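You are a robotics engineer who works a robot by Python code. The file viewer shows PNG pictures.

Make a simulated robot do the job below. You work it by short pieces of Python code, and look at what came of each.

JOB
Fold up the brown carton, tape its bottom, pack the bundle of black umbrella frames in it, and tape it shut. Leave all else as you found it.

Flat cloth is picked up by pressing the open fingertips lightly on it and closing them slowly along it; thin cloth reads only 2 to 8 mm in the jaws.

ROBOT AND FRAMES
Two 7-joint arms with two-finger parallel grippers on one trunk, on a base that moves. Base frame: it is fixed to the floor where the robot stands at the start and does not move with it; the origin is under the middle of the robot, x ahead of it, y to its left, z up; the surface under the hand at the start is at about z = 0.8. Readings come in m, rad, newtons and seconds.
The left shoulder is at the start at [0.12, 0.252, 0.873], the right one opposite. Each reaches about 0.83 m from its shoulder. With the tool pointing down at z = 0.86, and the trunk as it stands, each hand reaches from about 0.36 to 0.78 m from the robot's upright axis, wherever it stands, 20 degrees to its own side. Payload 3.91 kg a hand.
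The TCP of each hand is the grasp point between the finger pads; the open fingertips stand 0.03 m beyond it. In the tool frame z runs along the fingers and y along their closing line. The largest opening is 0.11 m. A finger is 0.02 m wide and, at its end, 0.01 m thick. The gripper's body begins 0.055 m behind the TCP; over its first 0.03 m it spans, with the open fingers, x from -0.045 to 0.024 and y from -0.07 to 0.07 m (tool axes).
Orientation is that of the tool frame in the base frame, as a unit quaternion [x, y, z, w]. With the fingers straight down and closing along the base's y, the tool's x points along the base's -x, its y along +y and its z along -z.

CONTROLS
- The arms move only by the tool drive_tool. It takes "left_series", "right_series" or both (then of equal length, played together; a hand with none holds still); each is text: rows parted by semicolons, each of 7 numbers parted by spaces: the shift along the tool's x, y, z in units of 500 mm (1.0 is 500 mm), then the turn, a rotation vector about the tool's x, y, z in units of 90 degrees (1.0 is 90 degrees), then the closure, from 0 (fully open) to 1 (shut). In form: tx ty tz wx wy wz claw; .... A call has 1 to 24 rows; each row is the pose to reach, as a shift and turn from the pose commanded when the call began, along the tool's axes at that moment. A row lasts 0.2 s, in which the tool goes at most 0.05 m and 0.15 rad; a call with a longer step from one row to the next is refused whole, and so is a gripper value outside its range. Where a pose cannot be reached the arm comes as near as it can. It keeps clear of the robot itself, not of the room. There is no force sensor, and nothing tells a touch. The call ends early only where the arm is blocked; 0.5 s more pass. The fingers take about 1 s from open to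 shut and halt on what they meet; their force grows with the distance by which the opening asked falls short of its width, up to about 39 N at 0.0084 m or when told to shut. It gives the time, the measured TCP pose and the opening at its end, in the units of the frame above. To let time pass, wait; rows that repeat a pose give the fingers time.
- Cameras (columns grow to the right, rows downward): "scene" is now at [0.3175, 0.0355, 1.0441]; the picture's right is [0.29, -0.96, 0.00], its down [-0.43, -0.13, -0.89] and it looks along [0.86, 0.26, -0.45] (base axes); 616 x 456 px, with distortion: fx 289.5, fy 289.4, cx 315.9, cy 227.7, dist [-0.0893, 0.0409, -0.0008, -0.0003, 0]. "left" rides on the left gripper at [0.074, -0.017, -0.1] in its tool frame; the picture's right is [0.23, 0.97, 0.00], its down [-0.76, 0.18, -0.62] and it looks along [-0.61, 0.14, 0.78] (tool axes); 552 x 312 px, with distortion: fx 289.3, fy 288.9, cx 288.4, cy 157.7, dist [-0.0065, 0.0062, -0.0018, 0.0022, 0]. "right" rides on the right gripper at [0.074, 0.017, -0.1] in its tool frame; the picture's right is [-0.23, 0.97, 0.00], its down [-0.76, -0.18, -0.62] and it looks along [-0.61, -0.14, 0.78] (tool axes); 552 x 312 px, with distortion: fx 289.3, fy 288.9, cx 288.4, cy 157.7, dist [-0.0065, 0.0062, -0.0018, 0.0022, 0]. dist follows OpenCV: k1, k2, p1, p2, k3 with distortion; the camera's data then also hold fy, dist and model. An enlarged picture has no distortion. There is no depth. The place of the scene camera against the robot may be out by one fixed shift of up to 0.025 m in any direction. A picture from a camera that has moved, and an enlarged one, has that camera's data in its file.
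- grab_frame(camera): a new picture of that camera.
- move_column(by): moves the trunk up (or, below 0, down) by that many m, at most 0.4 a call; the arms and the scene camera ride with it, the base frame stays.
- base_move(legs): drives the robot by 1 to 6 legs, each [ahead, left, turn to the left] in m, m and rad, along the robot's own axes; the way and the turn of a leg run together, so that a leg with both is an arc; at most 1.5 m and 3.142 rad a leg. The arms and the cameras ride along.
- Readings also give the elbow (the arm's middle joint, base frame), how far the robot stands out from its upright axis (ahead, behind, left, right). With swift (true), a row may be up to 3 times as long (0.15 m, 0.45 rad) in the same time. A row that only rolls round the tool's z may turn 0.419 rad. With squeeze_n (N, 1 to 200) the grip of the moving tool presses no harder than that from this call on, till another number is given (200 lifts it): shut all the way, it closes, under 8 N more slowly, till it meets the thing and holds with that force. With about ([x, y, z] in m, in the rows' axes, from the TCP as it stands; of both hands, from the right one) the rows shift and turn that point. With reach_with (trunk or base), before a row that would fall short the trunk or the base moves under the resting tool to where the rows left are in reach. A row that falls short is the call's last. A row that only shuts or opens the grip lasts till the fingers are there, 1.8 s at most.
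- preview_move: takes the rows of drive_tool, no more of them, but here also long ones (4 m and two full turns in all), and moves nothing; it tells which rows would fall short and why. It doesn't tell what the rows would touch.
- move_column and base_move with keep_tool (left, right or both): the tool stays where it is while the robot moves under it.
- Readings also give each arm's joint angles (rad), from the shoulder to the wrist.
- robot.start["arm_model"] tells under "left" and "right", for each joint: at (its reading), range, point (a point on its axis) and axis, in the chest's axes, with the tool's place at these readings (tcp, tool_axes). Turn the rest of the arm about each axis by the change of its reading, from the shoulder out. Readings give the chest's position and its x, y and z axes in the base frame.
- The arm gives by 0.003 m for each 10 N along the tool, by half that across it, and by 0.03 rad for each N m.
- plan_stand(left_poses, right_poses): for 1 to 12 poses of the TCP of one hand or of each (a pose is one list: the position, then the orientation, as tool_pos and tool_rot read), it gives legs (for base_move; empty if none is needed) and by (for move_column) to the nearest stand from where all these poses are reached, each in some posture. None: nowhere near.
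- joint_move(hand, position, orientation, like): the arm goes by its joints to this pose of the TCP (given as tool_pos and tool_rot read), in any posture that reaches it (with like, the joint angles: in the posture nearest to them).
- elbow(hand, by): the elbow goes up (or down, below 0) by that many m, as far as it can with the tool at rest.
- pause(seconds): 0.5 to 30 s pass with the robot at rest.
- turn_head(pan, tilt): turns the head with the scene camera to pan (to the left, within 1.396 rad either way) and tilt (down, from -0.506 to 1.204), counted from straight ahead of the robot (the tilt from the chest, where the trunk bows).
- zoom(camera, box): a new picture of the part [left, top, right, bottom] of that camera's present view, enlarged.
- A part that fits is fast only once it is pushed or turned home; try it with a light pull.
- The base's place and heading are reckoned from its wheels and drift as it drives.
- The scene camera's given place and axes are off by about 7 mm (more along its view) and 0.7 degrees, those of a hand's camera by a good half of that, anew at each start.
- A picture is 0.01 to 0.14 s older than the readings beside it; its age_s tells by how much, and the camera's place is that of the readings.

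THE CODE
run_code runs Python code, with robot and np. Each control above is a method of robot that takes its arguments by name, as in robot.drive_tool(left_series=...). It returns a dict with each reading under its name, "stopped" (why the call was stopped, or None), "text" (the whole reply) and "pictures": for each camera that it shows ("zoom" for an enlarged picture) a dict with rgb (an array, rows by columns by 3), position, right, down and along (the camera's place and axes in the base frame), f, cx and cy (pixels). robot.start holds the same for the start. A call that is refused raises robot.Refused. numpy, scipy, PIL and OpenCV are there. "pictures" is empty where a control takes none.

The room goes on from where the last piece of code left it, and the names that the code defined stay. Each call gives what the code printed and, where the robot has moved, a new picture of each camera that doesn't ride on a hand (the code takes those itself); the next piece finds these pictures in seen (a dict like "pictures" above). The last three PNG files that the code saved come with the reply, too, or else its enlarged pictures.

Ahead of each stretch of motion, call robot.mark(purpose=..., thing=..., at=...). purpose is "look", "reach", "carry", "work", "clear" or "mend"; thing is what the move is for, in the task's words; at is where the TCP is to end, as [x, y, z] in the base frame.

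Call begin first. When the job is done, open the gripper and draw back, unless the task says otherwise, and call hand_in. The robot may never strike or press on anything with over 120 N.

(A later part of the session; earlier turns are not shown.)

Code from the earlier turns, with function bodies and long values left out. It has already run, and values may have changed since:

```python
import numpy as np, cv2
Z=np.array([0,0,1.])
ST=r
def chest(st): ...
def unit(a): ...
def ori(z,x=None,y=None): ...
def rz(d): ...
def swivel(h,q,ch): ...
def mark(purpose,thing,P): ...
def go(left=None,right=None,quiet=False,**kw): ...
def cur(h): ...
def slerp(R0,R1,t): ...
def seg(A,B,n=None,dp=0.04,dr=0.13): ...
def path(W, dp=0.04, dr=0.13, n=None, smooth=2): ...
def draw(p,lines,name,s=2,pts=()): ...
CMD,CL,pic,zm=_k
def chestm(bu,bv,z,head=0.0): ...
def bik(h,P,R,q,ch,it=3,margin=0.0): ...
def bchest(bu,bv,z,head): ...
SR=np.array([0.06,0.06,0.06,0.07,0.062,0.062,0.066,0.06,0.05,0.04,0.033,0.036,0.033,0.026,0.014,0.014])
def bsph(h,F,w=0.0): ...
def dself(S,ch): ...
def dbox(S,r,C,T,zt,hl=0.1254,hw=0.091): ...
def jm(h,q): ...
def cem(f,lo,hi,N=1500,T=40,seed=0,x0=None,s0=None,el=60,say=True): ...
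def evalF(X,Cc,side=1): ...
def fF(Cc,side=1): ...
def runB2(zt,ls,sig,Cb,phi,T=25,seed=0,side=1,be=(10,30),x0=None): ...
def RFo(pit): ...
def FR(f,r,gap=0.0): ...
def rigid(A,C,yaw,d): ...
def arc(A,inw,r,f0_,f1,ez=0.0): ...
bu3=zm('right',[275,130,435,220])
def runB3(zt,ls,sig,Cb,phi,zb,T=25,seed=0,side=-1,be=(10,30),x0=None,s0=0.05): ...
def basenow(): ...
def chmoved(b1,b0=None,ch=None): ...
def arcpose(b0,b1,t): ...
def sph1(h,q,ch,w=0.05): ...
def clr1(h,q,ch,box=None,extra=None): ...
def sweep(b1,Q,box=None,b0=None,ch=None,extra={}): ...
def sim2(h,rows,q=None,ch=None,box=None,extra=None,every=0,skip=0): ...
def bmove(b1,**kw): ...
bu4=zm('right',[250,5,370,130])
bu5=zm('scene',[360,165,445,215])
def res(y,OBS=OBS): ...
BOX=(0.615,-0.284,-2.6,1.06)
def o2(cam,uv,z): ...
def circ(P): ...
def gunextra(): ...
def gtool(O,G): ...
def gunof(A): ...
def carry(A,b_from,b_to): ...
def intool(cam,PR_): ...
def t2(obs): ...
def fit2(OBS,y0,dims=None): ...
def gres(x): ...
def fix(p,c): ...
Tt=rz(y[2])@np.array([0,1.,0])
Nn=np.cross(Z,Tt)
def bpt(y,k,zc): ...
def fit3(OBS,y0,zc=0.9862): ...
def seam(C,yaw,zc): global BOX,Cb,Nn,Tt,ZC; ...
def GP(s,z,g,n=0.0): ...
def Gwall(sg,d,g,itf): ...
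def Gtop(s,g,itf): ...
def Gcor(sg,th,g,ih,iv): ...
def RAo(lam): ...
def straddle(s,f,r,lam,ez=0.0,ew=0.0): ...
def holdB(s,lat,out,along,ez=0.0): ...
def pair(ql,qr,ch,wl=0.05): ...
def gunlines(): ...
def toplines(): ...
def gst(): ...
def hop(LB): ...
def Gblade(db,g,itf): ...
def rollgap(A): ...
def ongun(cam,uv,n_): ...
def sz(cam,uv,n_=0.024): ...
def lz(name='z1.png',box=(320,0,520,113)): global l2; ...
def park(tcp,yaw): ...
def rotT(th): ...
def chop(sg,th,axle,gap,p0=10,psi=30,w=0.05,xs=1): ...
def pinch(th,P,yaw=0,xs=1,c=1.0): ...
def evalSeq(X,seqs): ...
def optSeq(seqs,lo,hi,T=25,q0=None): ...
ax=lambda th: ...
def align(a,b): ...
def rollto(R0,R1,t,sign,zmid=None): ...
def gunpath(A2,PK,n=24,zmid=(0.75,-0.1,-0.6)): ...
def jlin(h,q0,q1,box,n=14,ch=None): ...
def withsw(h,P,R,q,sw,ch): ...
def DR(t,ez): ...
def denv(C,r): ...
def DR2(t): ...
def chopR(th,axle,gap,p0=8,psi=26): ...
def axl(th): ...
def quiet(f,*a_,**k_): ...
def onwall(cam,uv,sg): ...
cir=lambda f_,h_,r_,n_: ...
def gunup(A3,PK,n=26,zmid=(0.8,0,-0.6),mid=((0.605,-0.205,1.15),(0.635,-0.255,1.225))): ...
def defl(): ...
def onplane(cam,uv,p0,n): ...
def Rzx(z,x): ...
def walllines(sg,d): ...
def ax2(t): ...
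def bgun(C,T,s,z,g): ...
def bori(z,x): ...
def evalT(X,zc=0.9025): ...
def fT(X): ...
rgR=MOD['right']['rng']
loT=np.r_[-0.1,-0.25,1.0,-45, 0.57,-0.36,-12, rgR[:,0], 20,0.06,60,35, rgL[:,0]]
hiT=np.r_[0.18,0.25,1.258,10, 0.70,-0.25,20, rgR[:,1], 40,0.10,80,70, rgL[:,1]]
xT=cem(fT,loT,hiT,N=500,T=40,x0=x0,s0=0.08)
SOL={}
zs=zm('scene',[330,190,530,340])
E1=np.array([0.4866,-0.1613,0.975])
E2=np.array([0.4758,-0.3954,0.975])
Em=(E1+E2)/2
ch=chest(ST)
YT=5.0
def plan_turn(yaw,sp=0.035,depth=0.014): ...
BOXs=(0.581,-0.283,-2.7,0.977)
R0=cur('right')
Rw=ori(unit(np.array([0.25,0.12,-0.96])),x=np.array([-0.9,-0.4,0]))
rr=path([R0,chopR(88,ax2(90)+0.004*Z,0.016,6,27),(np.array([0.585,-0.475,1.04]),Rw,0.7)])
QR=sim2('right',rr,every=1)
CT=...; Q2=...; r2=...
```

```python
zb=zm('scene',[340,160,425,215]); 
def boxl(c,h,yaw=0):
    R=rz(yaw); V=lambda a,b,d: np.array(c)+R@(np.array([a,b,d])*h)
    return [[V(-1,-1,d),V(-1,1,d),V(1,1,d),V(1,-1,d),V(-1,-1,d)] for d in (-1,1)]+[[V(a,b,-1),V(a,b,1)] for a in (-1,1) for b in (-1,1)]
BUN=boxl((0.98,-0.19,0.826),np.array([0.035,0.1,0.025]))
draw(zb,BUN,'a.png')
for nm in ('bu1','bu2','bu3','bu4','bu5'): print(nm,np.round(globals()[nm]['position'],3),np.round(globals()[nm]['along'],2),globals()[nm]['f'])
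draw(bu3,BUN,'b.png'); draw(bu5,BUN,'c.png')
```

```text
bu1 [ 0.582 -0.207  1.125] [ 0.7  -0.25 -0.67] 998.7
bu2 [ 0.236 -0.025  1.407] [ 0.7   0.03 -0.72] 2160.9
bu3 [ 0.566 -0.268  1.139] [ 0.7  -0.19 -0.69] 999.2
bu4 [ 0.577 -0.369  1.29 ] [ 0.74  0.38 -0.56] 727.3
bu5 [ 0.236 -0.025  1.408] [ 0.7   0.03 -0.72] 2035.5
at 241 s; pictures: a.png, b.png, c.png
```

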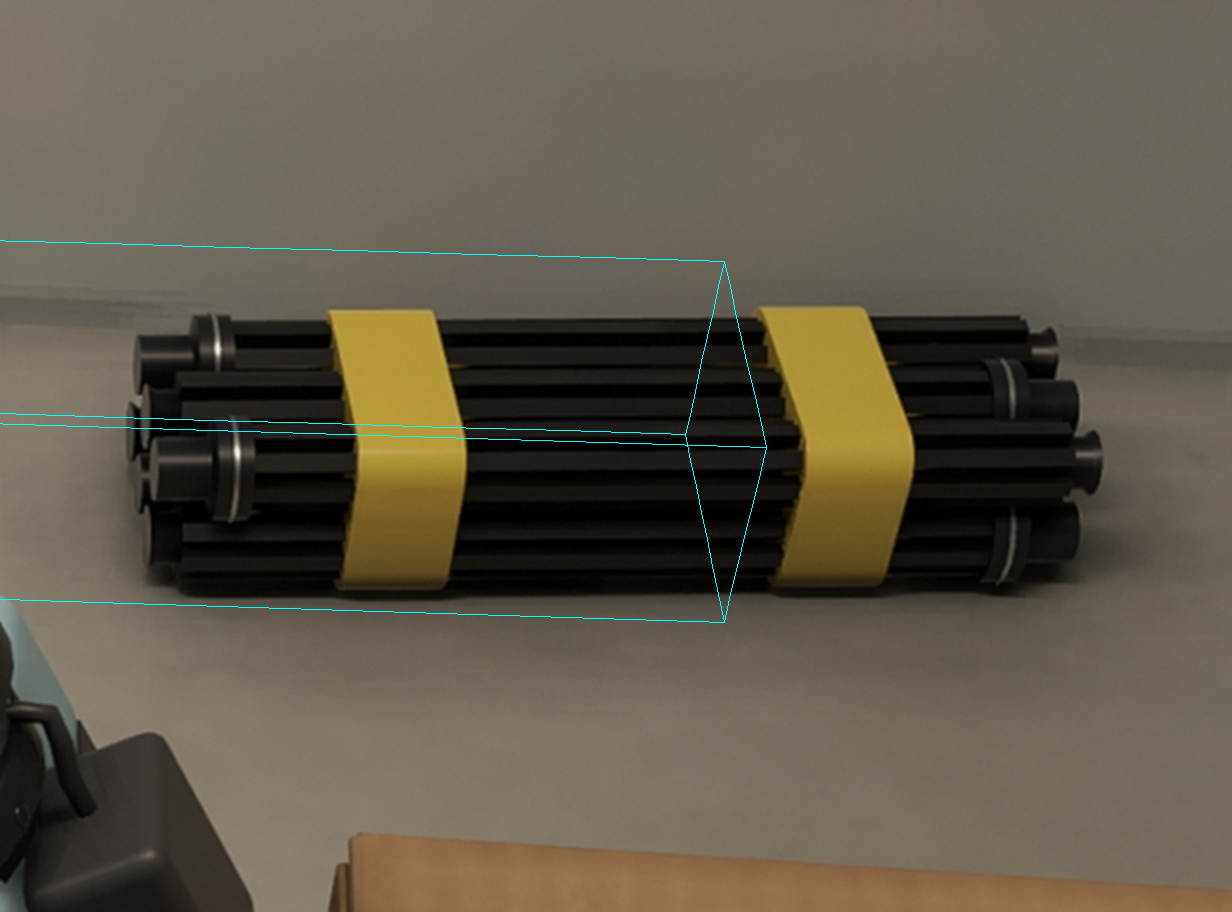

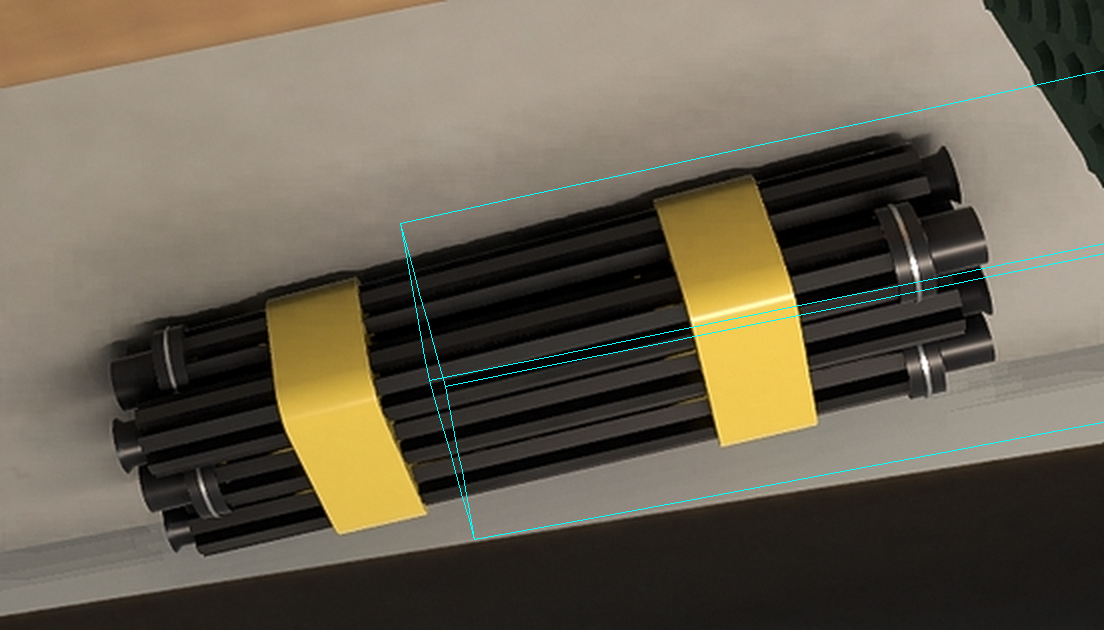

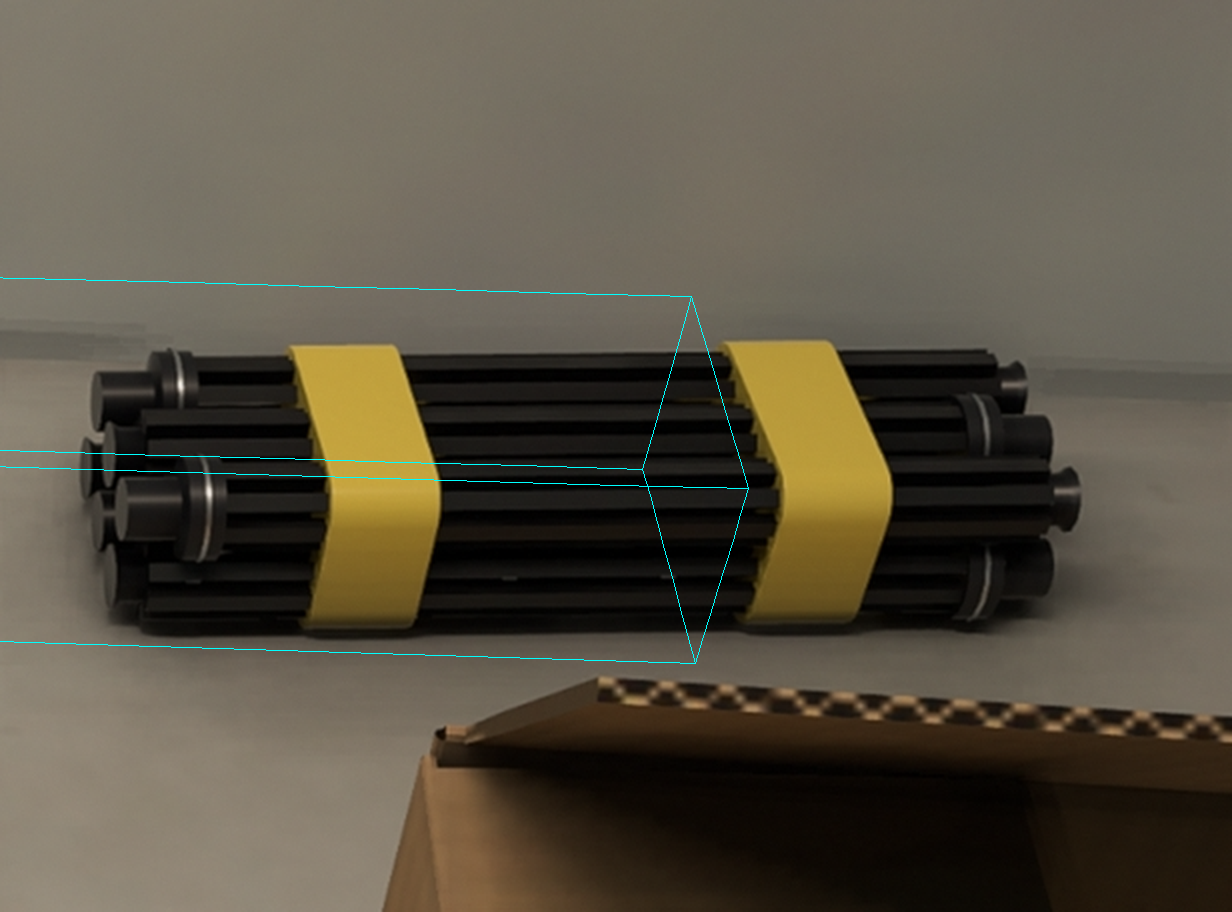

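```python
def ray2(cam,uv):
    x=(np.array(uv)/2-0.25-[cam['cx'],cam['cy']])/cam['f']; return cam['position'],unit(cam['along']+x[0]*cam['right']+x[1]*cam['down'])
def tri2(*obs):
    A=np.zeros((3,3)); b=np.zeros(3); R_=[ray2(c,uv) for c,uv in obs]
    for p,d in R_: M=np.eye(3)-np.outer(d,d); A+=M; b+=M@p
    X=np.linalg.solve(A,b); return X,max(np.linalg.norm(np.cross(X-p,d)) for p,d in R_)
for a,b in (((329,311),(816,425)),((432,310),(722,446)),((756,308),(425,514)),((862,307),(338,533)),((337,589),(752,176)),((445,588),(654,200)),((770,586),(357,279)),((882,586),(266,300)),((150,468),(985,235)),((1100,460),(115,447))):
    X,e=tri2((zb,a),(bu3,b)); print(np.round(X,4),'%.4f'%e, np.round(o2(zb,a,0.803),3),np.round(o2(zb,a,0.845),3),np.round(o2(bu3,b,0.803),3),np.round(o2(bu3,b,0.845),3))
BUN=boxl((0.978,-0.264,0.823),np.array([0.032,0.098,0.022]),1.5)
draw(zb,BUN,'a.png'); draw(bu3,BUN,'b.png'); draw(bu4,BUN,'c.png')
```

```text
[ 1.011  -0.2004  0.8378] 0.0010 [ 1.058 -0.207  0.803] [ 0.999 -0.199  0.845] [ 1.064 -0.193  0.803] [ 1.002 -0.202  0.845]
[ 1.0102 -0.2241  0.8393] 0.0009 [ 1.06  -0.233  0.803] [ 1.001 -0.222  0.845] [ 1.066 -0.219  0.803] [ 1.003 -0.225  0.845]
[ 1.0221 -0.3018  0.8344] 0.0012 [ 1.064 -0.313  0.803] [ 1.005 -0.297  0.845] [ 1.072 -0.306  0.803] [ 1.008 -0.301  0.845]
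[ 1.018  -0.3251  0.8382] 0.0010 [ 1.066 -0.34   0.803] [ 1.007 -0.322  0.845] [ 1.073 -0.332  0.803] [ 1.009 -0.324  0.845]
[ 0.9589 -0.2034  0.797 ] 0.0010 [ 0.95  -0.202  0.803] [ 0.899 -0.194  0.845] [ 0.953 -0.204  0.803] [ 0.905 -0.212  0.845]
[ 0.9575 -0.2279  0.7993] 0.0009 [ 0.952 -0.227  0.803] [ 0.9   -0.217  0.845] [ 0.955 -0.228  0.803] [ 0.906 -0.233  0.845]
[ 0.9702 -0.3054  0.793 ] 0.0012 [ 0.956 -0.302  0.803] [ 0.904 -0.286  0.845] [ 0.96  -0.304  0.803] [ 0.911 -0.3    0.845]
[ 0.9643 -0.3293  0.7987] 0.0011 [ 0.957 -0.327  0.803] [ 0.905 -0.31   0.845] [ 0.961 -0.328  0.803] [ 0.912 -0.321  0.845]
[ 0.9614 -0.1576  0.8283] 0.0008 [ 0.993 -0.161  0.803] [ 0.939 -0.155  0.845] [ 0.995 -0.148  0.803] [ 0.941 -0.163  0.845]
[ 0.9778 -0.3752  0.8261] 0.0008 [ 1.007 -0.387  0.803] [ 0.952 -0.365  0.845] [ 1.01  -0.383  0.803] [ 0.954 -0.369  0.845]
at 241 s; pictures: a.png, b.png, c.png
```

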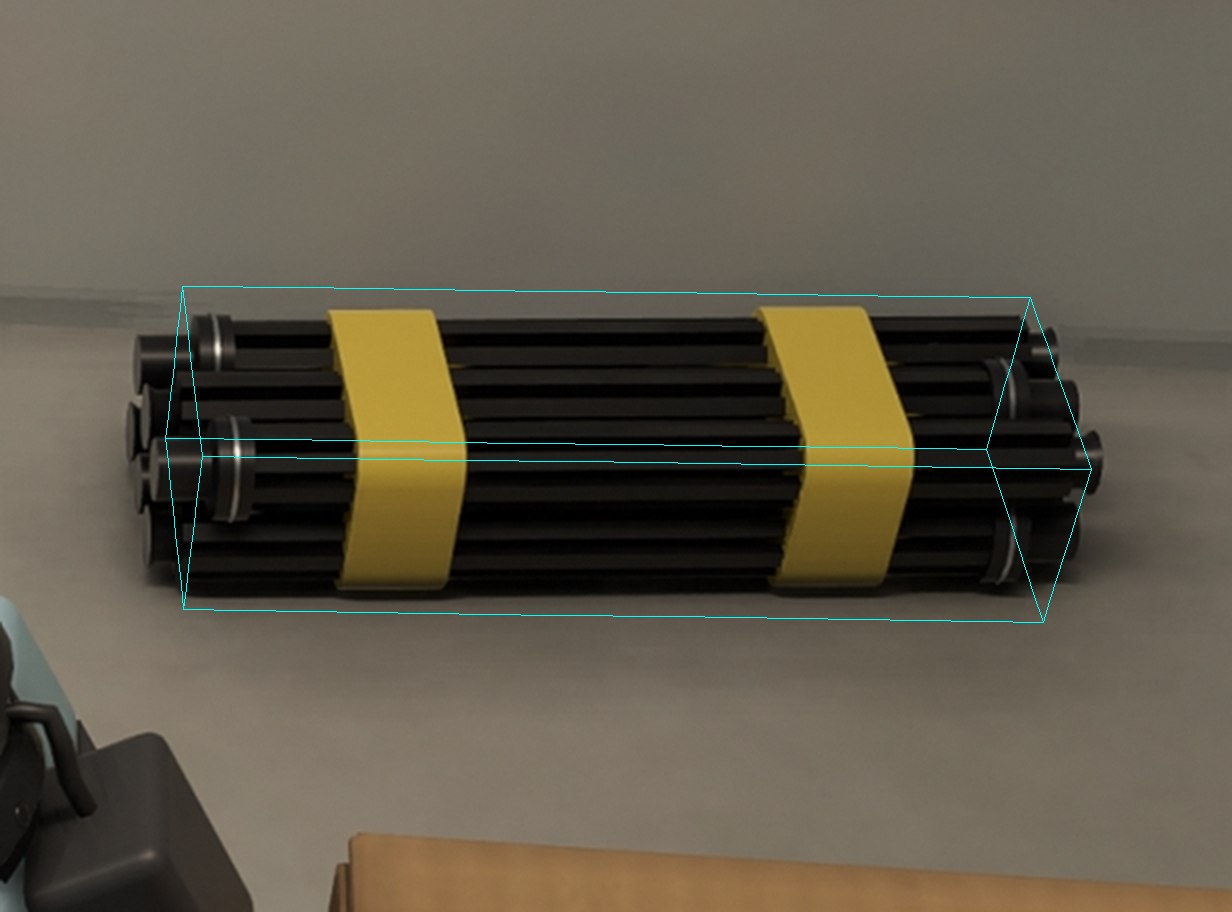

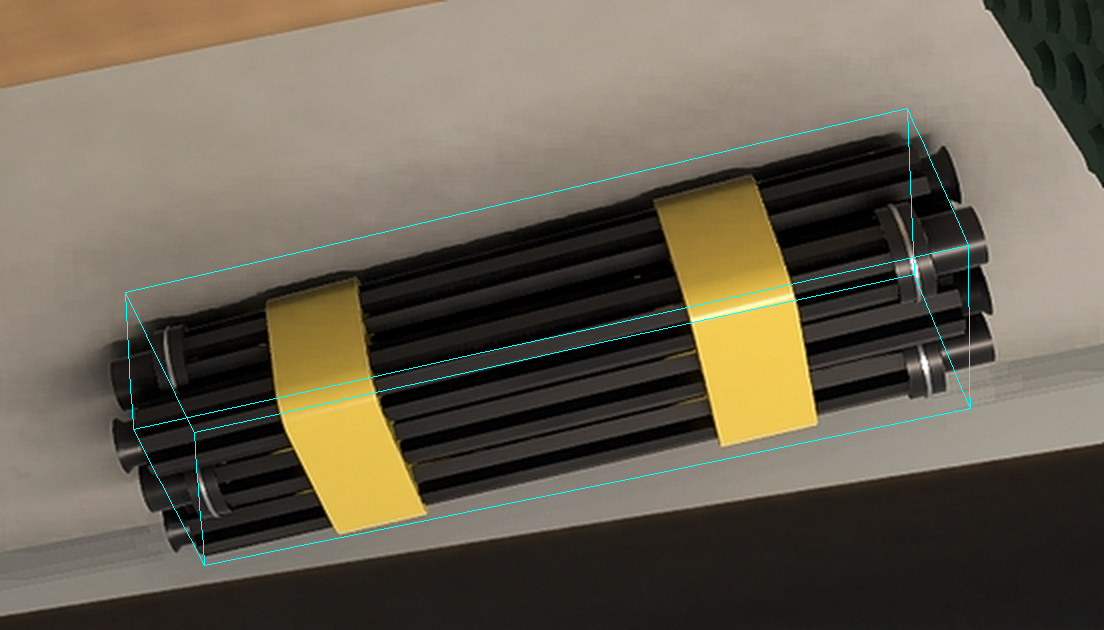

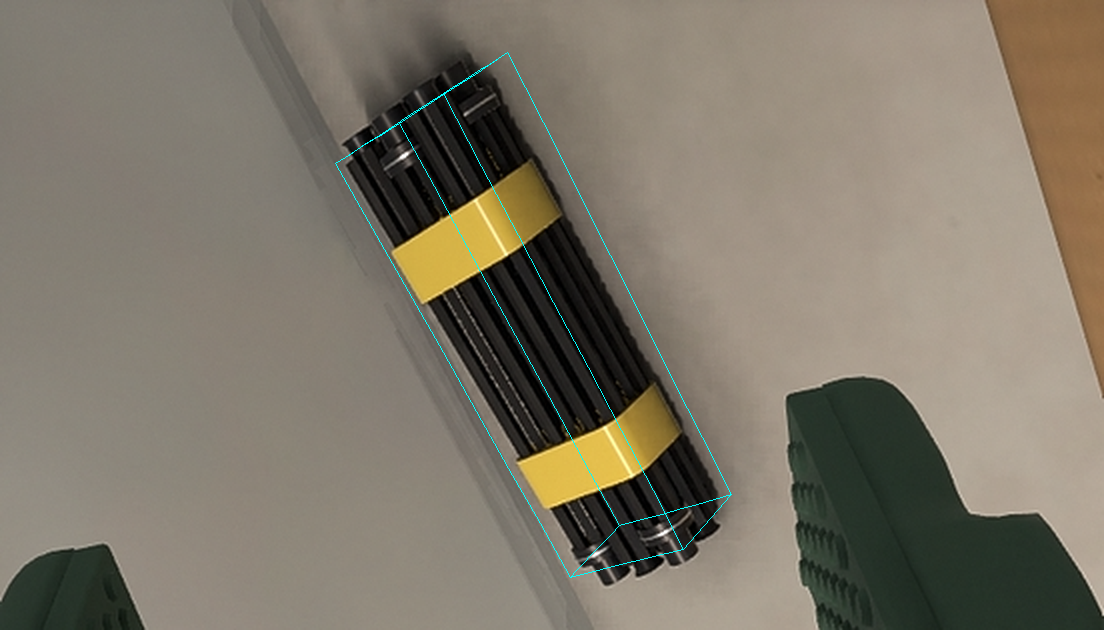

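```python
src='''
BC=np.array([0.979,-0.264,0.822]); BYAW=3.3
def Rb(pitch,yaw,xs):
    a=np.radians(pitch); return rz(yaw)@ori(np.array([np.sin(a),0,-np.cos(a)]),x=np.array([0,xs*1.0,0]))
def evalP(X,xs,pitch=18):
    X=X.copy(); N=len(X); ch=bchest(X[:,0],X[:,1],X[:,2],X[:,3]); q=X[:,4:11]; M=[]
    Rg=Rb(pitch,BYAW,xs); Rv=Rb(0,YT,xs); Pg=BC+[0.002,0,0.022]; Pc=np.r_[CT,0.84]
    C=np.tile(np.r_[CT,0],(N,1)); T=np.tile(rz(YT)@[0,1.,0],(N,1))
    for i,(P,R,inb) in enumerate(((Pg+[-0.05,0,0.12],Rg,0),(Pg,Rg,0),(Pg+[-0.1,0,0.17],Rg,0),(Pc+[0.1,0,0.21],Rb(8,YT,xs),0),(Pc+[0,0,0.2],Rv,0),(Pc+[0,0,0.1],Rv,1),(Pc,Rv,1))):
        q,e,F=bik('right',np.tile(P,(N,1)),np.tile(R,(N,1,1)),q,ch,it=8 if i==0 else 4)
        if i==0: X[:,4:11]=q
        S=bsph('right',F,0.07); a=denv(S[:,:9],SR[:9])
        M.append(np.stack([a[0],a[1],a[2],dself(S,ch),dbox(S[:,:8],SR[:8],C,T,0.99)+0.02,0.35*jm('right',q),0.2*(q[:,3]-0.3),0.1-10*e],1))
    return np.stack(M,1),X
def fP(xs,wh=0.0004):
    def f(X):
        M,X=evalP(X,xs); a=M.min(1); return np.minimum(a.min(1),0.05)+0.05*np.minimum(a,0.1).mean(1)-wh*np.abs(X[:,3]),X
    return f
'''
open('lib14.py','w').write(src); exec(src)
CT=np.array([0.59,-0.292])
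XP={}
for xs in (1,-1):
    lo=np.r_[0.05,-0.3,1.15,0,rgR[:,0]]; hi=np.r_[0.175,0.1,1.258,75,rgR[:,1]]
    x=cem(fP(xs,0.0001),lo,hi,N=600,T=20,x0=np.r_[0.17,-0.1,1.258,50,1.0,0.5,-0.3,1.0,0.5,-1.0,xs*1.2],s0=0.2); XP[xs]=x
    M,_=evalP(x[None],xs); print(xs,np.round(x,3)); print(np.round(M[0],3))
```

```text
gens 62 best 0.0521
1 [ 0.175  0.076  1.15  19.301  2.316  0.096  2.088  1.132 -1.856 -1.032
  0.689]
[[0.145 0.128 0.293 0.268 0.16  0.167 0.166 0.1  ]
 [0.149 0.078 0.173 0.354 0.064 0.15  0.05  0.1  ]
 [0.177 0.178 0.325 0.221 0.18  0.138 0.222 0.1  ]
 [0.247 0.289 0.349 0.142 0.209 0.079 0.343 0.1  ]
 [0.257 0.289 0.353 0.115 0.215 0.066 0.393 0.1  ]
 [0.225 0.289 0.278 0.163 0.141 0.071 0.402 0.1  ]
 [0.203 0.289 0.178 0.225 0.051 0.08  0.388 0.1  ]]
gens 76 best 0.0521
-1 [ 0.175  0.077  1.15  19.4    2.314  0.099  2.084  1.132  1.289  1.034
  0.685]
[[0.144 0.128 0.293 0.269 0.16  0.169 0.166 0.1  ]
 [0.148 0.078 0.173 0.354 0.064 0.151 0.05  0.1  ]
 [0.176 0.178 0.325 0.222 0.18  0.139 0.222 0.1  ]
 [0.246 0.289 0.349 0.144 0.209 0.081 0.342 0.1  ]
 [0.256 0.289 0.353 0.116 0.215 0.067 0.393 0.1  ]
 [0.223 0.289 0.278 0.164 0.141 0.072 0.402 0.1  ]
 [0.202 0.289 0.178 0.226 0.05  0.082 0.388 0.1  ]]
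at 241 s; pictures: none, as the robot has not moved
```

```python
for xs in (1,-1):
  for zlo in (1.258,1.12):
    lo=np.r_[0.05,-0.3,zlo,0,rgR[:,0]]; hi=np.r_[0.175,0.1,1.258,75,rgR[:,1]]; lo[6]=-1.6; hi[6]=0.5
    def f(X):
        s,X=fP(xs,0.0001)(X); return s-np.maximum(X[:,6]-0.5,0)-np.maximum(-1.7-X[:,6],0),X
    x=cem(f,lo,hi,N=500,T=10,x0=np.r_[0.17,-0.1,1.258,50,1.0,0.5,-0.5,1.0,0.5,-1.0,xs*1.2],s0=0.15); XP[xs,zlo]=x
    M,_=evalP(x[None],xs); print(xs,np.round(x,3)); print(np.round(M[0].min(0),3))
```

```text
gens 41 best 0.0453
1 [ 0.175  0.057  1.258 42.031  1.234  1.571 -1.44   1.258  1.556 -0.936
  1.976]
[0.246 0.078 0.173 0.328 0.047 0.046 0.046 0.099]
gens 45 best 0.0509
1 [ 0.175  0.079  1.211 30.754  1.158  1.328 -0.814  1.209  1.308 -1.26
  1.885]
[0.24  0.078 0.173 0.336 0.05  0.065 0.051 0.1  ]
gens 39 best 0.0453
-1 [ 0.175  0.057  1.258 42.044  1.234  1.571 -1.44   1.258  1.556 -0.936
 -1.165]
[0.246 0.078 0.173 0.328 0.047 0.046 0.046 0.099]
gens 41 best 0.0485
-1 [ 0.175  0.1    1.2   56.921 -0.606  2.206 -1.394  1.358  1.359  0.931
  0.208]
[0.115 0.078 0.173 0.329 0.05  0.051 0.121 0.1  ]
at 241 s; pictures: none, as the robot has not moved
```

```python
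def tryP(b,xs,pitch,q0,z=1.258):
    ch=chmoved(b) if z>1.25 else chestm(b[0],b[1],z,b[2])
    Rg=Rb(pitch,BYAW,xs); Pg=BC+[0.002,0,0.022]
    rows=[(Pg+[-0.2,0,0.2],Rg,0.2)]*3+seg((Pg+[-0.2,0,0.2],Rg,0.2),(Pg+[-0.03,0,0.1],Rg,0.2))+seg((Pg+[-0.03,0,0.1],Rg,0.2),(Pg,Rg,0.2))
    print(b,xs,pitch,end=' '); return sim2('right',rows,q=np.array(q0),ch=ch,skip=3)
for b in ((0.175,-0.05,35),(0.175,-0.1,35),(0.175,-0.05,45),(0.175,-0.1,45),(0.175,0,45),(0.175,-0.05,55)):
    for pitch in (18,24):
        Q=tryP(b,-1,pitch,[0.9,0.9,-0.5,1.5,0.8,-1.5,-0.8])
```

```text
(0.175, -0.05, 35) -1 18 right n 11 [card wall table box self joint] [0.252 0.025 0.011 9.    0.392 0.152] err 0.0008 end q [ 1.18  0.63 -0.51  0.19  0.8  -0.96 -1.59] sw 67
(0.175, -0.05, 35) -1 24 right n 11 [card wall table box self joint] [0.292 0.033 0.012 9.    0.389 0.567] err 0.0001 end q [ 0.94  0.74 -0.46  0.6   0.77 -0.97 -1.38] sw 53
(0.175, -0.1, 35) -1 18 right n 11 [card wall table box self joint] [0.276 0.025 0.011 9.    0.382 0.152] err 0.0013 end q [ 1.21  0.56 -0.56  0.19  0.77 -0.96 -1.49] sw 65
(0.175, -0.1, 35) -1 24 right n 11 [card wall table box self joint] [0.292 0.033 0.012 9.    0.38  0.509] err 0.0001 end q [ 0.99  0.68 -0.54  0.59  0.73 -0.98 -1.28] sw 53
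(0.175, -0.05, 45) -1 18 right n 11 [card wall table box self joint] [0.293 0.024 0.011 9.    0.388 0.558] err 0.0002 end q [ 0.7   1.02 -0.5   0.78  1.06 -1.03 -1.27] sw 74
(0.175, -0.05, 45) -1 24 right n 11 [card wall table box self joint] [0.292 0.033 0.012 9.    0.383 0.49 ] err 0.0001 end q [ 0.59  1.08 -0.51  0.92  1.05 -0.9  -1.14] sw 80
(0.175, -0.1, 45) -1 18 right n 11 [card wall table box self joint] [0.293 0.024 0.011 9.    0.389 0.548] err 0.0001 end q [ 0.74  0.93 -0.44  0.8   0.91 -1.09 -1.2 ] sw 65
(0.175, -0.1, 45) -1 24 right n 11 [card wall table box self joint] [0.292 0.033 0.012 9.    0.382 0.479] err 0.0001 end q [ 0.64  0.97 -0.43  0.93  0.87 -0.99 -1.09] sw 69
(0.175, 0, 45) -1 18 right n 11 [card wall table box self joint] [0.291 0.024 0.011 9.    0.389 0.512] err 0.0001 end q [ 0.69  1.11 -0.62  0.71  1.26 -0.95 -1.38] sw 84
(0.175, 0, 45) -1 24 right n 11 [card wall table box self joint] [0.292 0.034 0.012 9.    0.382 0.473] err 0.0002 end q [ 0.57  1.17 -0.63  0.86  1.26 -0.8  -1.24] sw 91
(0.175, -0.05, 55) -1 18 right n 11 [card wall table box self joint] [0.293 0.024 0.011 9.    0.371 0.359] err 0.0001 end q [ 0.54  1.42 -1.02  0.97  1.66 -0.69 -1.13] sw 119
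(0.175, -0.05, 55) -1 24 right n 11 [card wall table box self joint] [0.292 0.033 0.012 9.    0.364 0.333] err 0.0001 end q [ 0.41  1.46 -0.96  1.08  1.52 -0.54 -0.95] sw 123
at 241 s; pictures: none, as the robot has not moved
```

```python
BB=(0.17,-0.08,42.0); CT=np.array([0.59,-0.292]); ch=chest(ST)
r1,PN,r2=plan_turn(-43,0.075)
Q=sim2('left',r1+seg(r1[-1],PN),every=4); Q2=sim2('left',r2,q=Q[-1],every=4)
R0=cur('right'); Rw=ori(unit(np.array([0.55,0.2,-0.81])),x=np.array([-0.85,-0.3,-0.5]))
RW=(np.array([0.51,-0.455,1.11]),Rw,0.2)
rr=path([R0,chopR(88,ax2(90)+0.004*Z,0.018,6,28),(np.array([0.575,-0.458,1.02]),slerp(R0[1],Rw,0.6),0.8),RW],n=10)
QR=sim2('right',rr,every=1,box=BOXs); print(np.array([pair(q,QR[-1],ch)[0] for q in Q+Q2]))
sweep(BB,{'right':QR[-1]},(0.59,-0.292,5,0.99))
```

```text
0 [ 1.48  0.14 -1.7   1.    1.89 -0.94 -0.93] sw 92 [0.034 0.356 0.091 9.    0.272 0.545] e 0.0001
4 [ 1.6   0.38 -1.92  1.66  0.98 -0.5  -0.19] sw 102 [0.056 0.441 0.118 9.    0.263 0.645] e 0.0000
8 [ 1.24  0.53 -1.71  1.98 -0.06 -0.74  0.08] sw 82 [0.1   0.487 0.132 9.    0.192 0.532] e 0.0000
12 [ 0.92  0.49 -1.67  2.02 -0.88 -0.82  0.11] sw 67 [0.154 0.457 0.119 9.    0.115 0.492] e 0.0000
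left n 16 [card wall table box self joint] [0.034 0.356 0.091 9.    0.115 0.471] err 0.0002 end q [ 0.97  0.3  -1.62  1.75 -0.89 -0.74  0.17] sw 65
0 [ 0.97  0.3  -1.62  1.75 -0.89 -0.74  0.17] sw 65 [0.155 0.398 0.101 9.    0.149 0.697] e 0.0000
4 [ 1.32  0.29 -1.57  1.84  0.07 -0.8  -0.01] sw 77 [0.155 0.399 0.208 9.    0.189 0.673] e 0.0000
8 [ 1.59  0.21 -1.64  1.49  1.08 -0.62 -0.24] sw 90 [0.132 0.399 0.227 9.    0.248 0.609] e 0.0001
12 [ 1.46 -0.05 -1.5   0.74  1.88 -0.87 -0.94] sw 80 [0.071 0.321 0.158 9.    0.244 0.348] e 0.0002
left n 14 [card wall table box self joint] [0.066 0.312 0.101 9.    0.149 0.271] err 0.0002 end q [ 1.44 -0.13 -1.46  0.56  1.93 -0.94 -1.04] sw 77
0 [ 0.86  0.44 -0.07  1.09  0.88 -1.87  0.03] sw 22 [0.475 0.048 0.091 0.006 0.332 0.137] e 0.0000
1 [ 0.81  0.46 -0.05  1.24  0.88 -1.88  0.04] sw 23 [0.476 0.048 0.109 0.009 0.329 0.127] e 0.0000
2 [ 0.77  0.49 -0.04  1.37  0.89 -1.88  0.05] sw 24 [0.476 0.048 0.128 0.017 0.326 0.123] e 0.0000
3 [ 0.73  0.51 -0.02  1.49  0.89 -1.88  0.05] sw 25 [0.476 0.047 0.147 0.026 0.323 0.124] e 0.0000
4 [ 0.7   0.53  0.    1.61  0.89 -1.88  0.05] sw 26 [0.477 0.044 0.167 0.029 0.32  0.125] e 0.0000
5 [ 0.66  0.56  0.03  1.73  0.89 -1.88  0.04] sw 27 [0.479 0.036 0.188 0.037 0.317 0.126] e 0.0000
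6 [ 0.63  0.58  0.06  1.85  0.9  -1.88  0.04] sw 27 [0.483 0.029 0.21  0.052 0.315 0.125] e 0.0000
7 [ 0.6   0.6   0.09  1.96  0.91 -1.89  0.04] sw 28 [0.489 0.021 0.233 0.071 0.312 0.122] e 0.0000
8 [ 0.57  0.63  0.14  2.07  0.92 -1.89  0.04] sw 28 [0.497 0.014 0.242 0.091 0.31  0.116] e 0.0000
9 [ 0.54  0.65  0.19  2.18  0.94 -1.9   0.03] sw 28 [0.506 0.007 0.249 0.113 0.308 0.11 ] e 0.0000
right n 10 [card wall table box self joint] [0.475 0.007 0.091 0.006 0.308 0.11 ] err 0.0000 end q [ 0.54  0.65  0.19  2.18  0.94 -1.9   0.03] sw 28
[0.341 0.342 0.341 0.337 0.334 0.329 0.325 0.322 0.321 0.321 0.324 0.313
 0.298 0.286 0.267 0.249 0.249 0.241 0.232 0.224 0.221 0.222 0.222 0.226
 0.23  0.235 0.246 0.258 0.269 0.275]
right sweep [card wall table box self joint] [ 0.123  0.007  0.152 -0.036  0.308  0.11 ] end [ 0.729 -0.067  1.11 ]
at 241 s; pictures: none, as the robot has not moved
```

```python
BOXo=(0.59,-0.292,5,0.99); chB=chmoved(BB); b0=basenow()
Rg=Rb(20,BYAW,-1); Pg=BC+[0.002,0,0.022]
def tryW(P,zdir,xdir,verbose=False):
    Rw=ori(unit(np.array(zdir,float)),x=np.array(xdir,float)); RW=(np.array(P,float),Rw,0.2)
    rr=path([R0,chopR(88,ax2(90)+0.004*Z,0.018,6,28),(np.array([0.61,-0.456,1.02]),slerp(R0[1],Rw,0.4),0.8),RW],n=10)
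    QR=quiet(sim2,'right',rr); w1=np.min([clr1('right',q,ch) for q in QR],0)
    w2=np.min([clr1('right',QR[-1],chmoved(arcpose(b0,BB,t)),BOXo) for t in np.linspace(0,1,9)],0)
    A=carry(RW,b0,BB); ap=path([A,(Pg+[-0.06,0.03,0.17],Rg,0.2),(Pg,Rg,0.2)])
    Q3=quiet(sim2,'right',ap,q=QR[-1],ch=chB); w3=np.min([clr1('right',q,chB,BOXo) for q in Q3],0)
    print(P,zdir,'BU wall %.3f j %.2f sw %.0f'%(w1[1],w1[5],swivel('right',QR[-1],ch)),'| sweep',np.round(w2[[0,1,3]],3),np.round(A[0],2),'| app',np.round(w3[[0,3,5]],3),'sw %.0f'%swivel('right',Q3[-1],chB),len(ap))
    return rr,ap
for P in ((0.62,-0.44,1.18),(0.66,-0.44,1.16),(0.62,-0.38,1.2),(0.68,-0.42,1.2)):
    for zd,xd in (((0.6,0.15,-0.78),(-0.8,-0.3,-0.5)),((0.75,0.0,-0.66),(-0.6,-0.4,-0.7)),((0.65,-0.15,-0.75),(-0.6,-0.6,-0.5))):
        tryW(P,zd,xd)
```

```text
(0.62, -0.44, 1.18) (0.6, 0.15, -0.78) BU wall 0.035 j 0.09 sw 26 | sweep [0.149 0.035 0.029] [0.8  0.02 1.18] | app [0.154 0.02  0.146] sw 49 13
(0.62, -0.44, 1.18) (0.75, 0.0, -0.66) BU wall 0.021 j 0.13 sw 33 | sweep [0.139 0.021 0.014] [0.8  0.02 1.18] | app [0.143 0.016 0.305] sw 51 13
(0.62, -0.44, 1.18) (0.65, -0.15, -0.75) BU wall 0.016 j 0.08 sw 40 | sweep [0.134 0.016 0.046] [0.8  0.02 1.18] | app [0.136 0.023 0.178] sw 53 13
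(0.66, -0.44, 1.16) (0.6, 0.15, -0.78) BU wall 0.047 j 0.10 sw 26 | sweep [0.152 0.047 0.032] [0.83 0.04 1.16] | app [0.155 0.021 0.232] sw 50 13
(0.66, -0.44, 1.16) (0.75, 0.0, -0.66) BU wall 0.035 j 0.13 sw 32 | sweep [0.13  0.035 0.014] [0.83 0.04 1.16] | app [0.134 0.016 0.379] sw 52 13
(0.66, -0.44, 1.16) (0.65, -0.15, -0.75) BU wall 0.030 j 0.09 sw 39 | sweep [0.125 0.03  0.046] [0.83 0.04 1.16] | app [0.127 0.024 0.271] sw 54 13
(0.62, -0.38, 1.2) (0.6, 0.15, -0.78) BU wall 0.048 j 0.07 sw 26 | sweep [0.136 0.065 0.038] [0.76 0.06 1.2 ] | app [0.133 0.02  0.076] sw 50 14
(0.62, -0.38, 1.2) (0.75, 0.0, -0.66) BU wall 0.048 j 0.13 sw 33 | sweep [0.129 0.051 0.025] [0.76 0.06 1.2 ] | app [0.123 0.022 0.209] sw 52 14
(0.62, -0.38, 1.2) (0.65, -0.15, -0.75) BU wall 0.046 j 0.04 sw 40 | sweep [0.125 0.05  0.059] [0.76 0.06 1.2 ] | app [0.12  0.024 0.072] sw 54 14
(0.68, -0.42, 1.2) (0.6, 0.15, -0.78) BU wall 0.048 j 0.10 sw 25 | sweep [0.169 0.064 0.064] [0.83 0.07 1.2 ] | app [0.174 0.021 0.189] sw 51 14
(0.68, -0.42, 1.2) (0.75, 0.0, -0.66) BU wall 0.048 j 0.13 sw 31 | sweep [0.156 0.052 0.043] [0.83 0.07 1.2 ] | app [0.156 0.022 0.325] sw 52 14
(0.68, -0.42, 1.2) (0.65, -0.15, -0.75) BU wall 0.048 j 0.09 sw 38 | sweep [0.158 0.051 0.076] [0.83 0.07 1.2 ] | app [0.149 0.024 0.218] sw 55 14
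at 241 s; pictures: none, as the robot has not moved
```

```python
rr,ap=tryW((0.68,-0.41,1.2),(0.7,-0.08,-0.71),(-0.6,-0.5,-0.6))
QR=sim2('right',rr,box=BOXs,every=1); print(np.array([pair(q,QR[-1],ch)[0] for q in Q+Q2]).min(), len(rr),len(r1))
for r in r1[:3]+rr[:3]: print(np.round(r[0],3))
mark('reach','brown carton',PN[0])
ok=go(left=r1,right=rr)
pl=pic('left'); draw(pl,[[E1,E2]],'a.png',pts=[PN[0]])
zs=zm('scene',[330,190,530,340]); draw(zs,[[E1,E2]],'b.png',pts=[PN[0]])
```

```text
(0.68, -0.41, 1.2) (0.7, -0.08, -0.71) BU wall 0.049 j 0.11 sw 35 | sweep [0.156 0.055 0.06 ] [0.83 0.08 1.2 ] | app [0.147 0.023 0.266] sw 54 14
0 [ 0.87  0.44 -0.08  1.12  0.87 -1.87  0.04] sw 23 [0.474 0.05  0.099 0.007 0.333 0.133] e 0.0000
1 [ 0.85  0.47 -0.09  1.27  0.85 -1.89  0.04] sw 25 [0.47  0.054 0.127 0.014 0.331 0.119] e 0.0000
2 [ 0.84  0.5  -0.1   1.4   0.82 -1.89  0.04] sw 26 [0.465 0.058 0.155 0.025 0.329 0.112] e 0.0000
3 [ 0.86  0.52 -0.13  1.5   0.79 -1.89  0.04] sw 27 [0.457 0.053 0.185 0.03  0.328 0.114] e 0.0000
4 [ 0.89  0.53 -0.16  1.57  0.75 -1.88  0.02] sw 29 [0.45  0.05  0.215 0.049 0.327 0.123] e 0.0000
5 [ 0.93  0.54 -0.2   1.62  0.71 -1.87  0.  ] sw 30 [0.442 0.049 0.229 0.075 0.327 0.139] e 0.0000
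6 [ 0.98  0.54 -0.24  1.66  0.66 -1.85 -0.03] sw 31 [0.435 0.049 0.236 0.104 0.327 0.161] e 0.0000
7 [ 1.04  0.54 -0.29  1.69  0.61 -1.82 -0.06] sw 32 [0.429 0.051 0.243 0.134 0.328 0.191] e 0.0000
8 [ 1.09  0.54 -0.34  1.7   0.56 -1.78 -0.1 ] sw 34 [0.425 0.053 0.252 0.145 0.329 0.228] e 0.0000
9 [ 1.15  0.54 -0.38  1.71  0.51 -1.73 -0.14] sw 35 [0.423 0.055 0.262 0.147 0.327 0.274] e 0.0000
right n 10 [card wall table box self joint] [0.423 0.049 0.099 0.007 0.327 0.112] err 0.0000 end q [ 1.15  0.54 -0.38  1.71  0.51 -1.73 -0.14] sw 35
0.17 10 14
[ 0.619 -0.124  0.922]
[ 0.608 -0.119  0.929]
[ 0.597 -0.118  0.935]
[ 0.61  -0.448  0.931]
[ 0.61  -0.452  0.959]
[ 0.611 -0.453  0.988]
left P [ 0.4516 -0.1612  0.9763] err mm [ 0.2 -1.7  1.3] deg [ 0.1  0.1 -0.1] w 0.0443 q [ 0.91  0.44 -1.66  1.96 -0.93 -0.81  0.13] sw 65 clr [0.159 0.487 0.107 0.551]
right P [ 0.6798 -0.4093  1.1995] err mm [-0.2  0.7 -0.5] deg [ 0.2 -0.   0.3] w 0.0884 q [ 1.18  0.6  -0.47  1.71  0.58 -1.69 -0.08] sw 41 clr [0.416 0.038 0.272 0.316]
t 244.8 chest [ 0.0721 -0.0858  1.2586] out [0.64, 0.28, 0.427, 0.509]
at 245 s; pictures: scene, a.png, b.png
```

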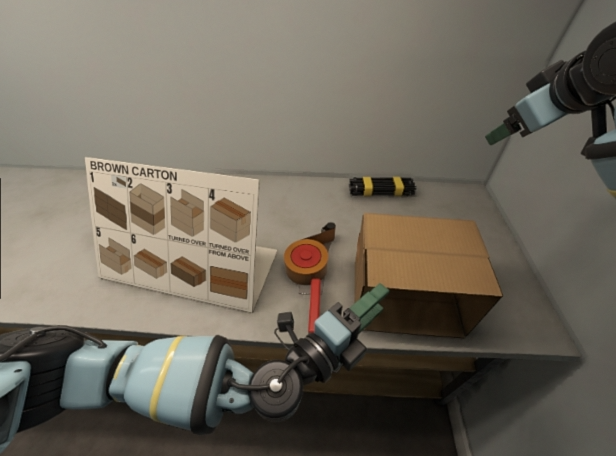

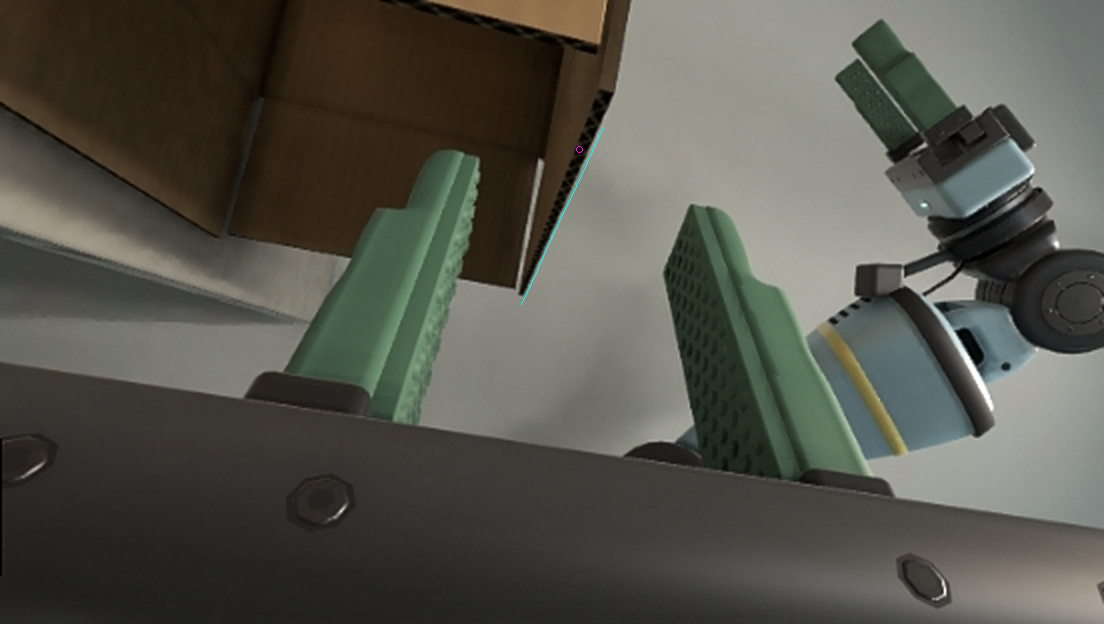

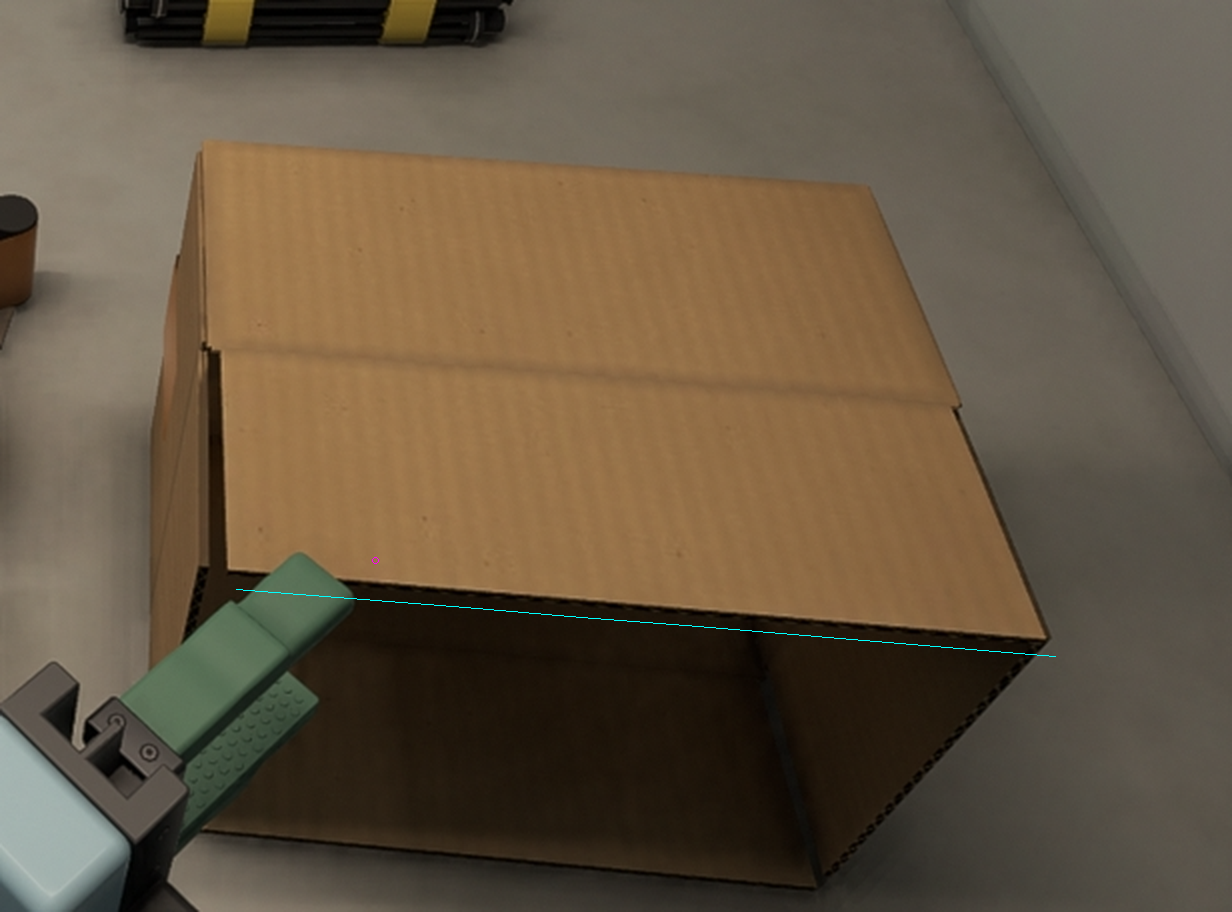

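```python
Xa,ea=tri2((pl,(605,93)),(zs,(229,574))); Xb,eb=tri2((pl,(523,293)),(zs,(1047,640))); print(Xa,ea,Xb,eb)
print(o2(zs,(229,574),0.9755),o2(zs,(1047,640),0.9755))
E1=Xa; E2=Xb; Em=(E1+E2)/2; Em[2]=0.6*E1[2]+0.4*0.9755; print(Em,np.degrees(np.arctan2(-(E1-E2)[0],(E1-E2)[1])))
r1,PN,r2=plan_turn(-43,0.073); print(PN[0]); print([np.round(r[0],3) for r in r2])
```

```text
[ 0.4926 -0.1597  0.974 ] 0.00021987391001269396 [ 0.4818 -0.3956  0.9747] 0.0005500552024376337
[ 0.4914 -0.1595  0.9755] [ 0.4806 -0.3948  0.9755]
[ 0.4872 -0.2776  0.9746] -2.6270059567144273
[ 0.5046 -0.2054  0.9746]
[array([ 0.505, -0.205,  0.975]), array([ 0.512, -0.206,  0.992]), array([ 0.525, -0.206,  1.014]), array([ 0.539, -0.207,  1.036]), array([ 0.554, -0.207,  1.049]), array([ 0.569, -0.208,  1.057]), array([ 0.583, -0.208,  1.061]), array([ 0.598, -0.209,  1.059]), array([ 0.613, -0.21 ,  1.054]), array([ 0.627, -0.21 ,  1.043]), array([ 0.642, -0.211,  1.024]), array([ 0.655, -0.211,  1.004]), array([ 0.664, -0.212,  0.986]), array([ 0.669, -0.212,  0.975])]
at 245 s; pictures: none, as the robot has not moved
```

```python
PN=(PN[0]-[0,0,0.0005],PN[1],0.7)
rows=seg(cur('left'),PN,3)+[(PN[0],PN[1],1.0)]
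mark('reach','brown carton',PN[0])
ok=go(left=rows,squeeze_n=200)
pic('left','a.png')
```

```text
left P [ 0.5046 -0.2055  0.9754] err mm [-0.  -0.1  1.3] deg [-0.1 -0.2  0. ] w 0.0027 q [ 0.97  0.29 -1.61  1.73 -0.9  -0.72  0.18] sw 66 clr [0.154 0.442 0.093 0.689]
t 246.6 chest [ 0.0722 -0.0856  1.2583] out [0.64, 0.28, 0.374, 0.509]
at 247 s; pictures: scene, a.png
```

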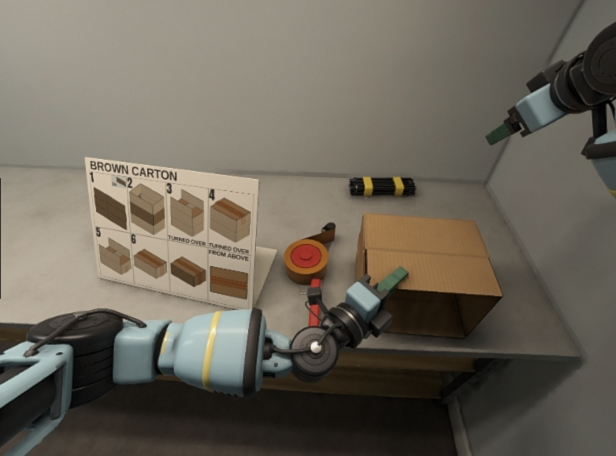

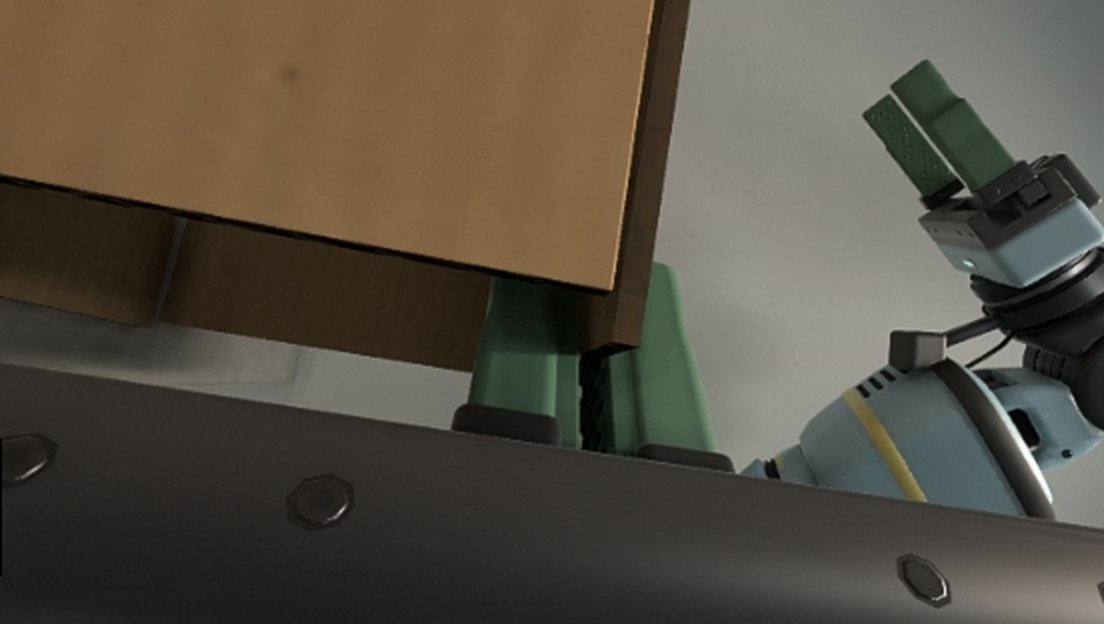

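```python
mark('carry','brown carton',r2[-1][0])
ok=go(left=r2[1:])
pic('left','a.png'); zs=zm('scene',[330,180,530,330],'b.png',2)
```

```text
left P [ 0.6688 -0.2125  0.9763] err mm [-0.5 -0.7  1.3] deg [-0.2 -0.3  0. ] w 0.0026 q [ 1.43 -0.15 -1.41  0.54  1.89 -0.95 -1.05] sw 75 clr [0.061 0.305 0.176 0.254]
t 249.7 chest [ 0.0724 -0.0858  1.2582] out [0.64, 0.28, 0.314, 0.509]
at 250 s; pictures: scene, a.png, b.png
```

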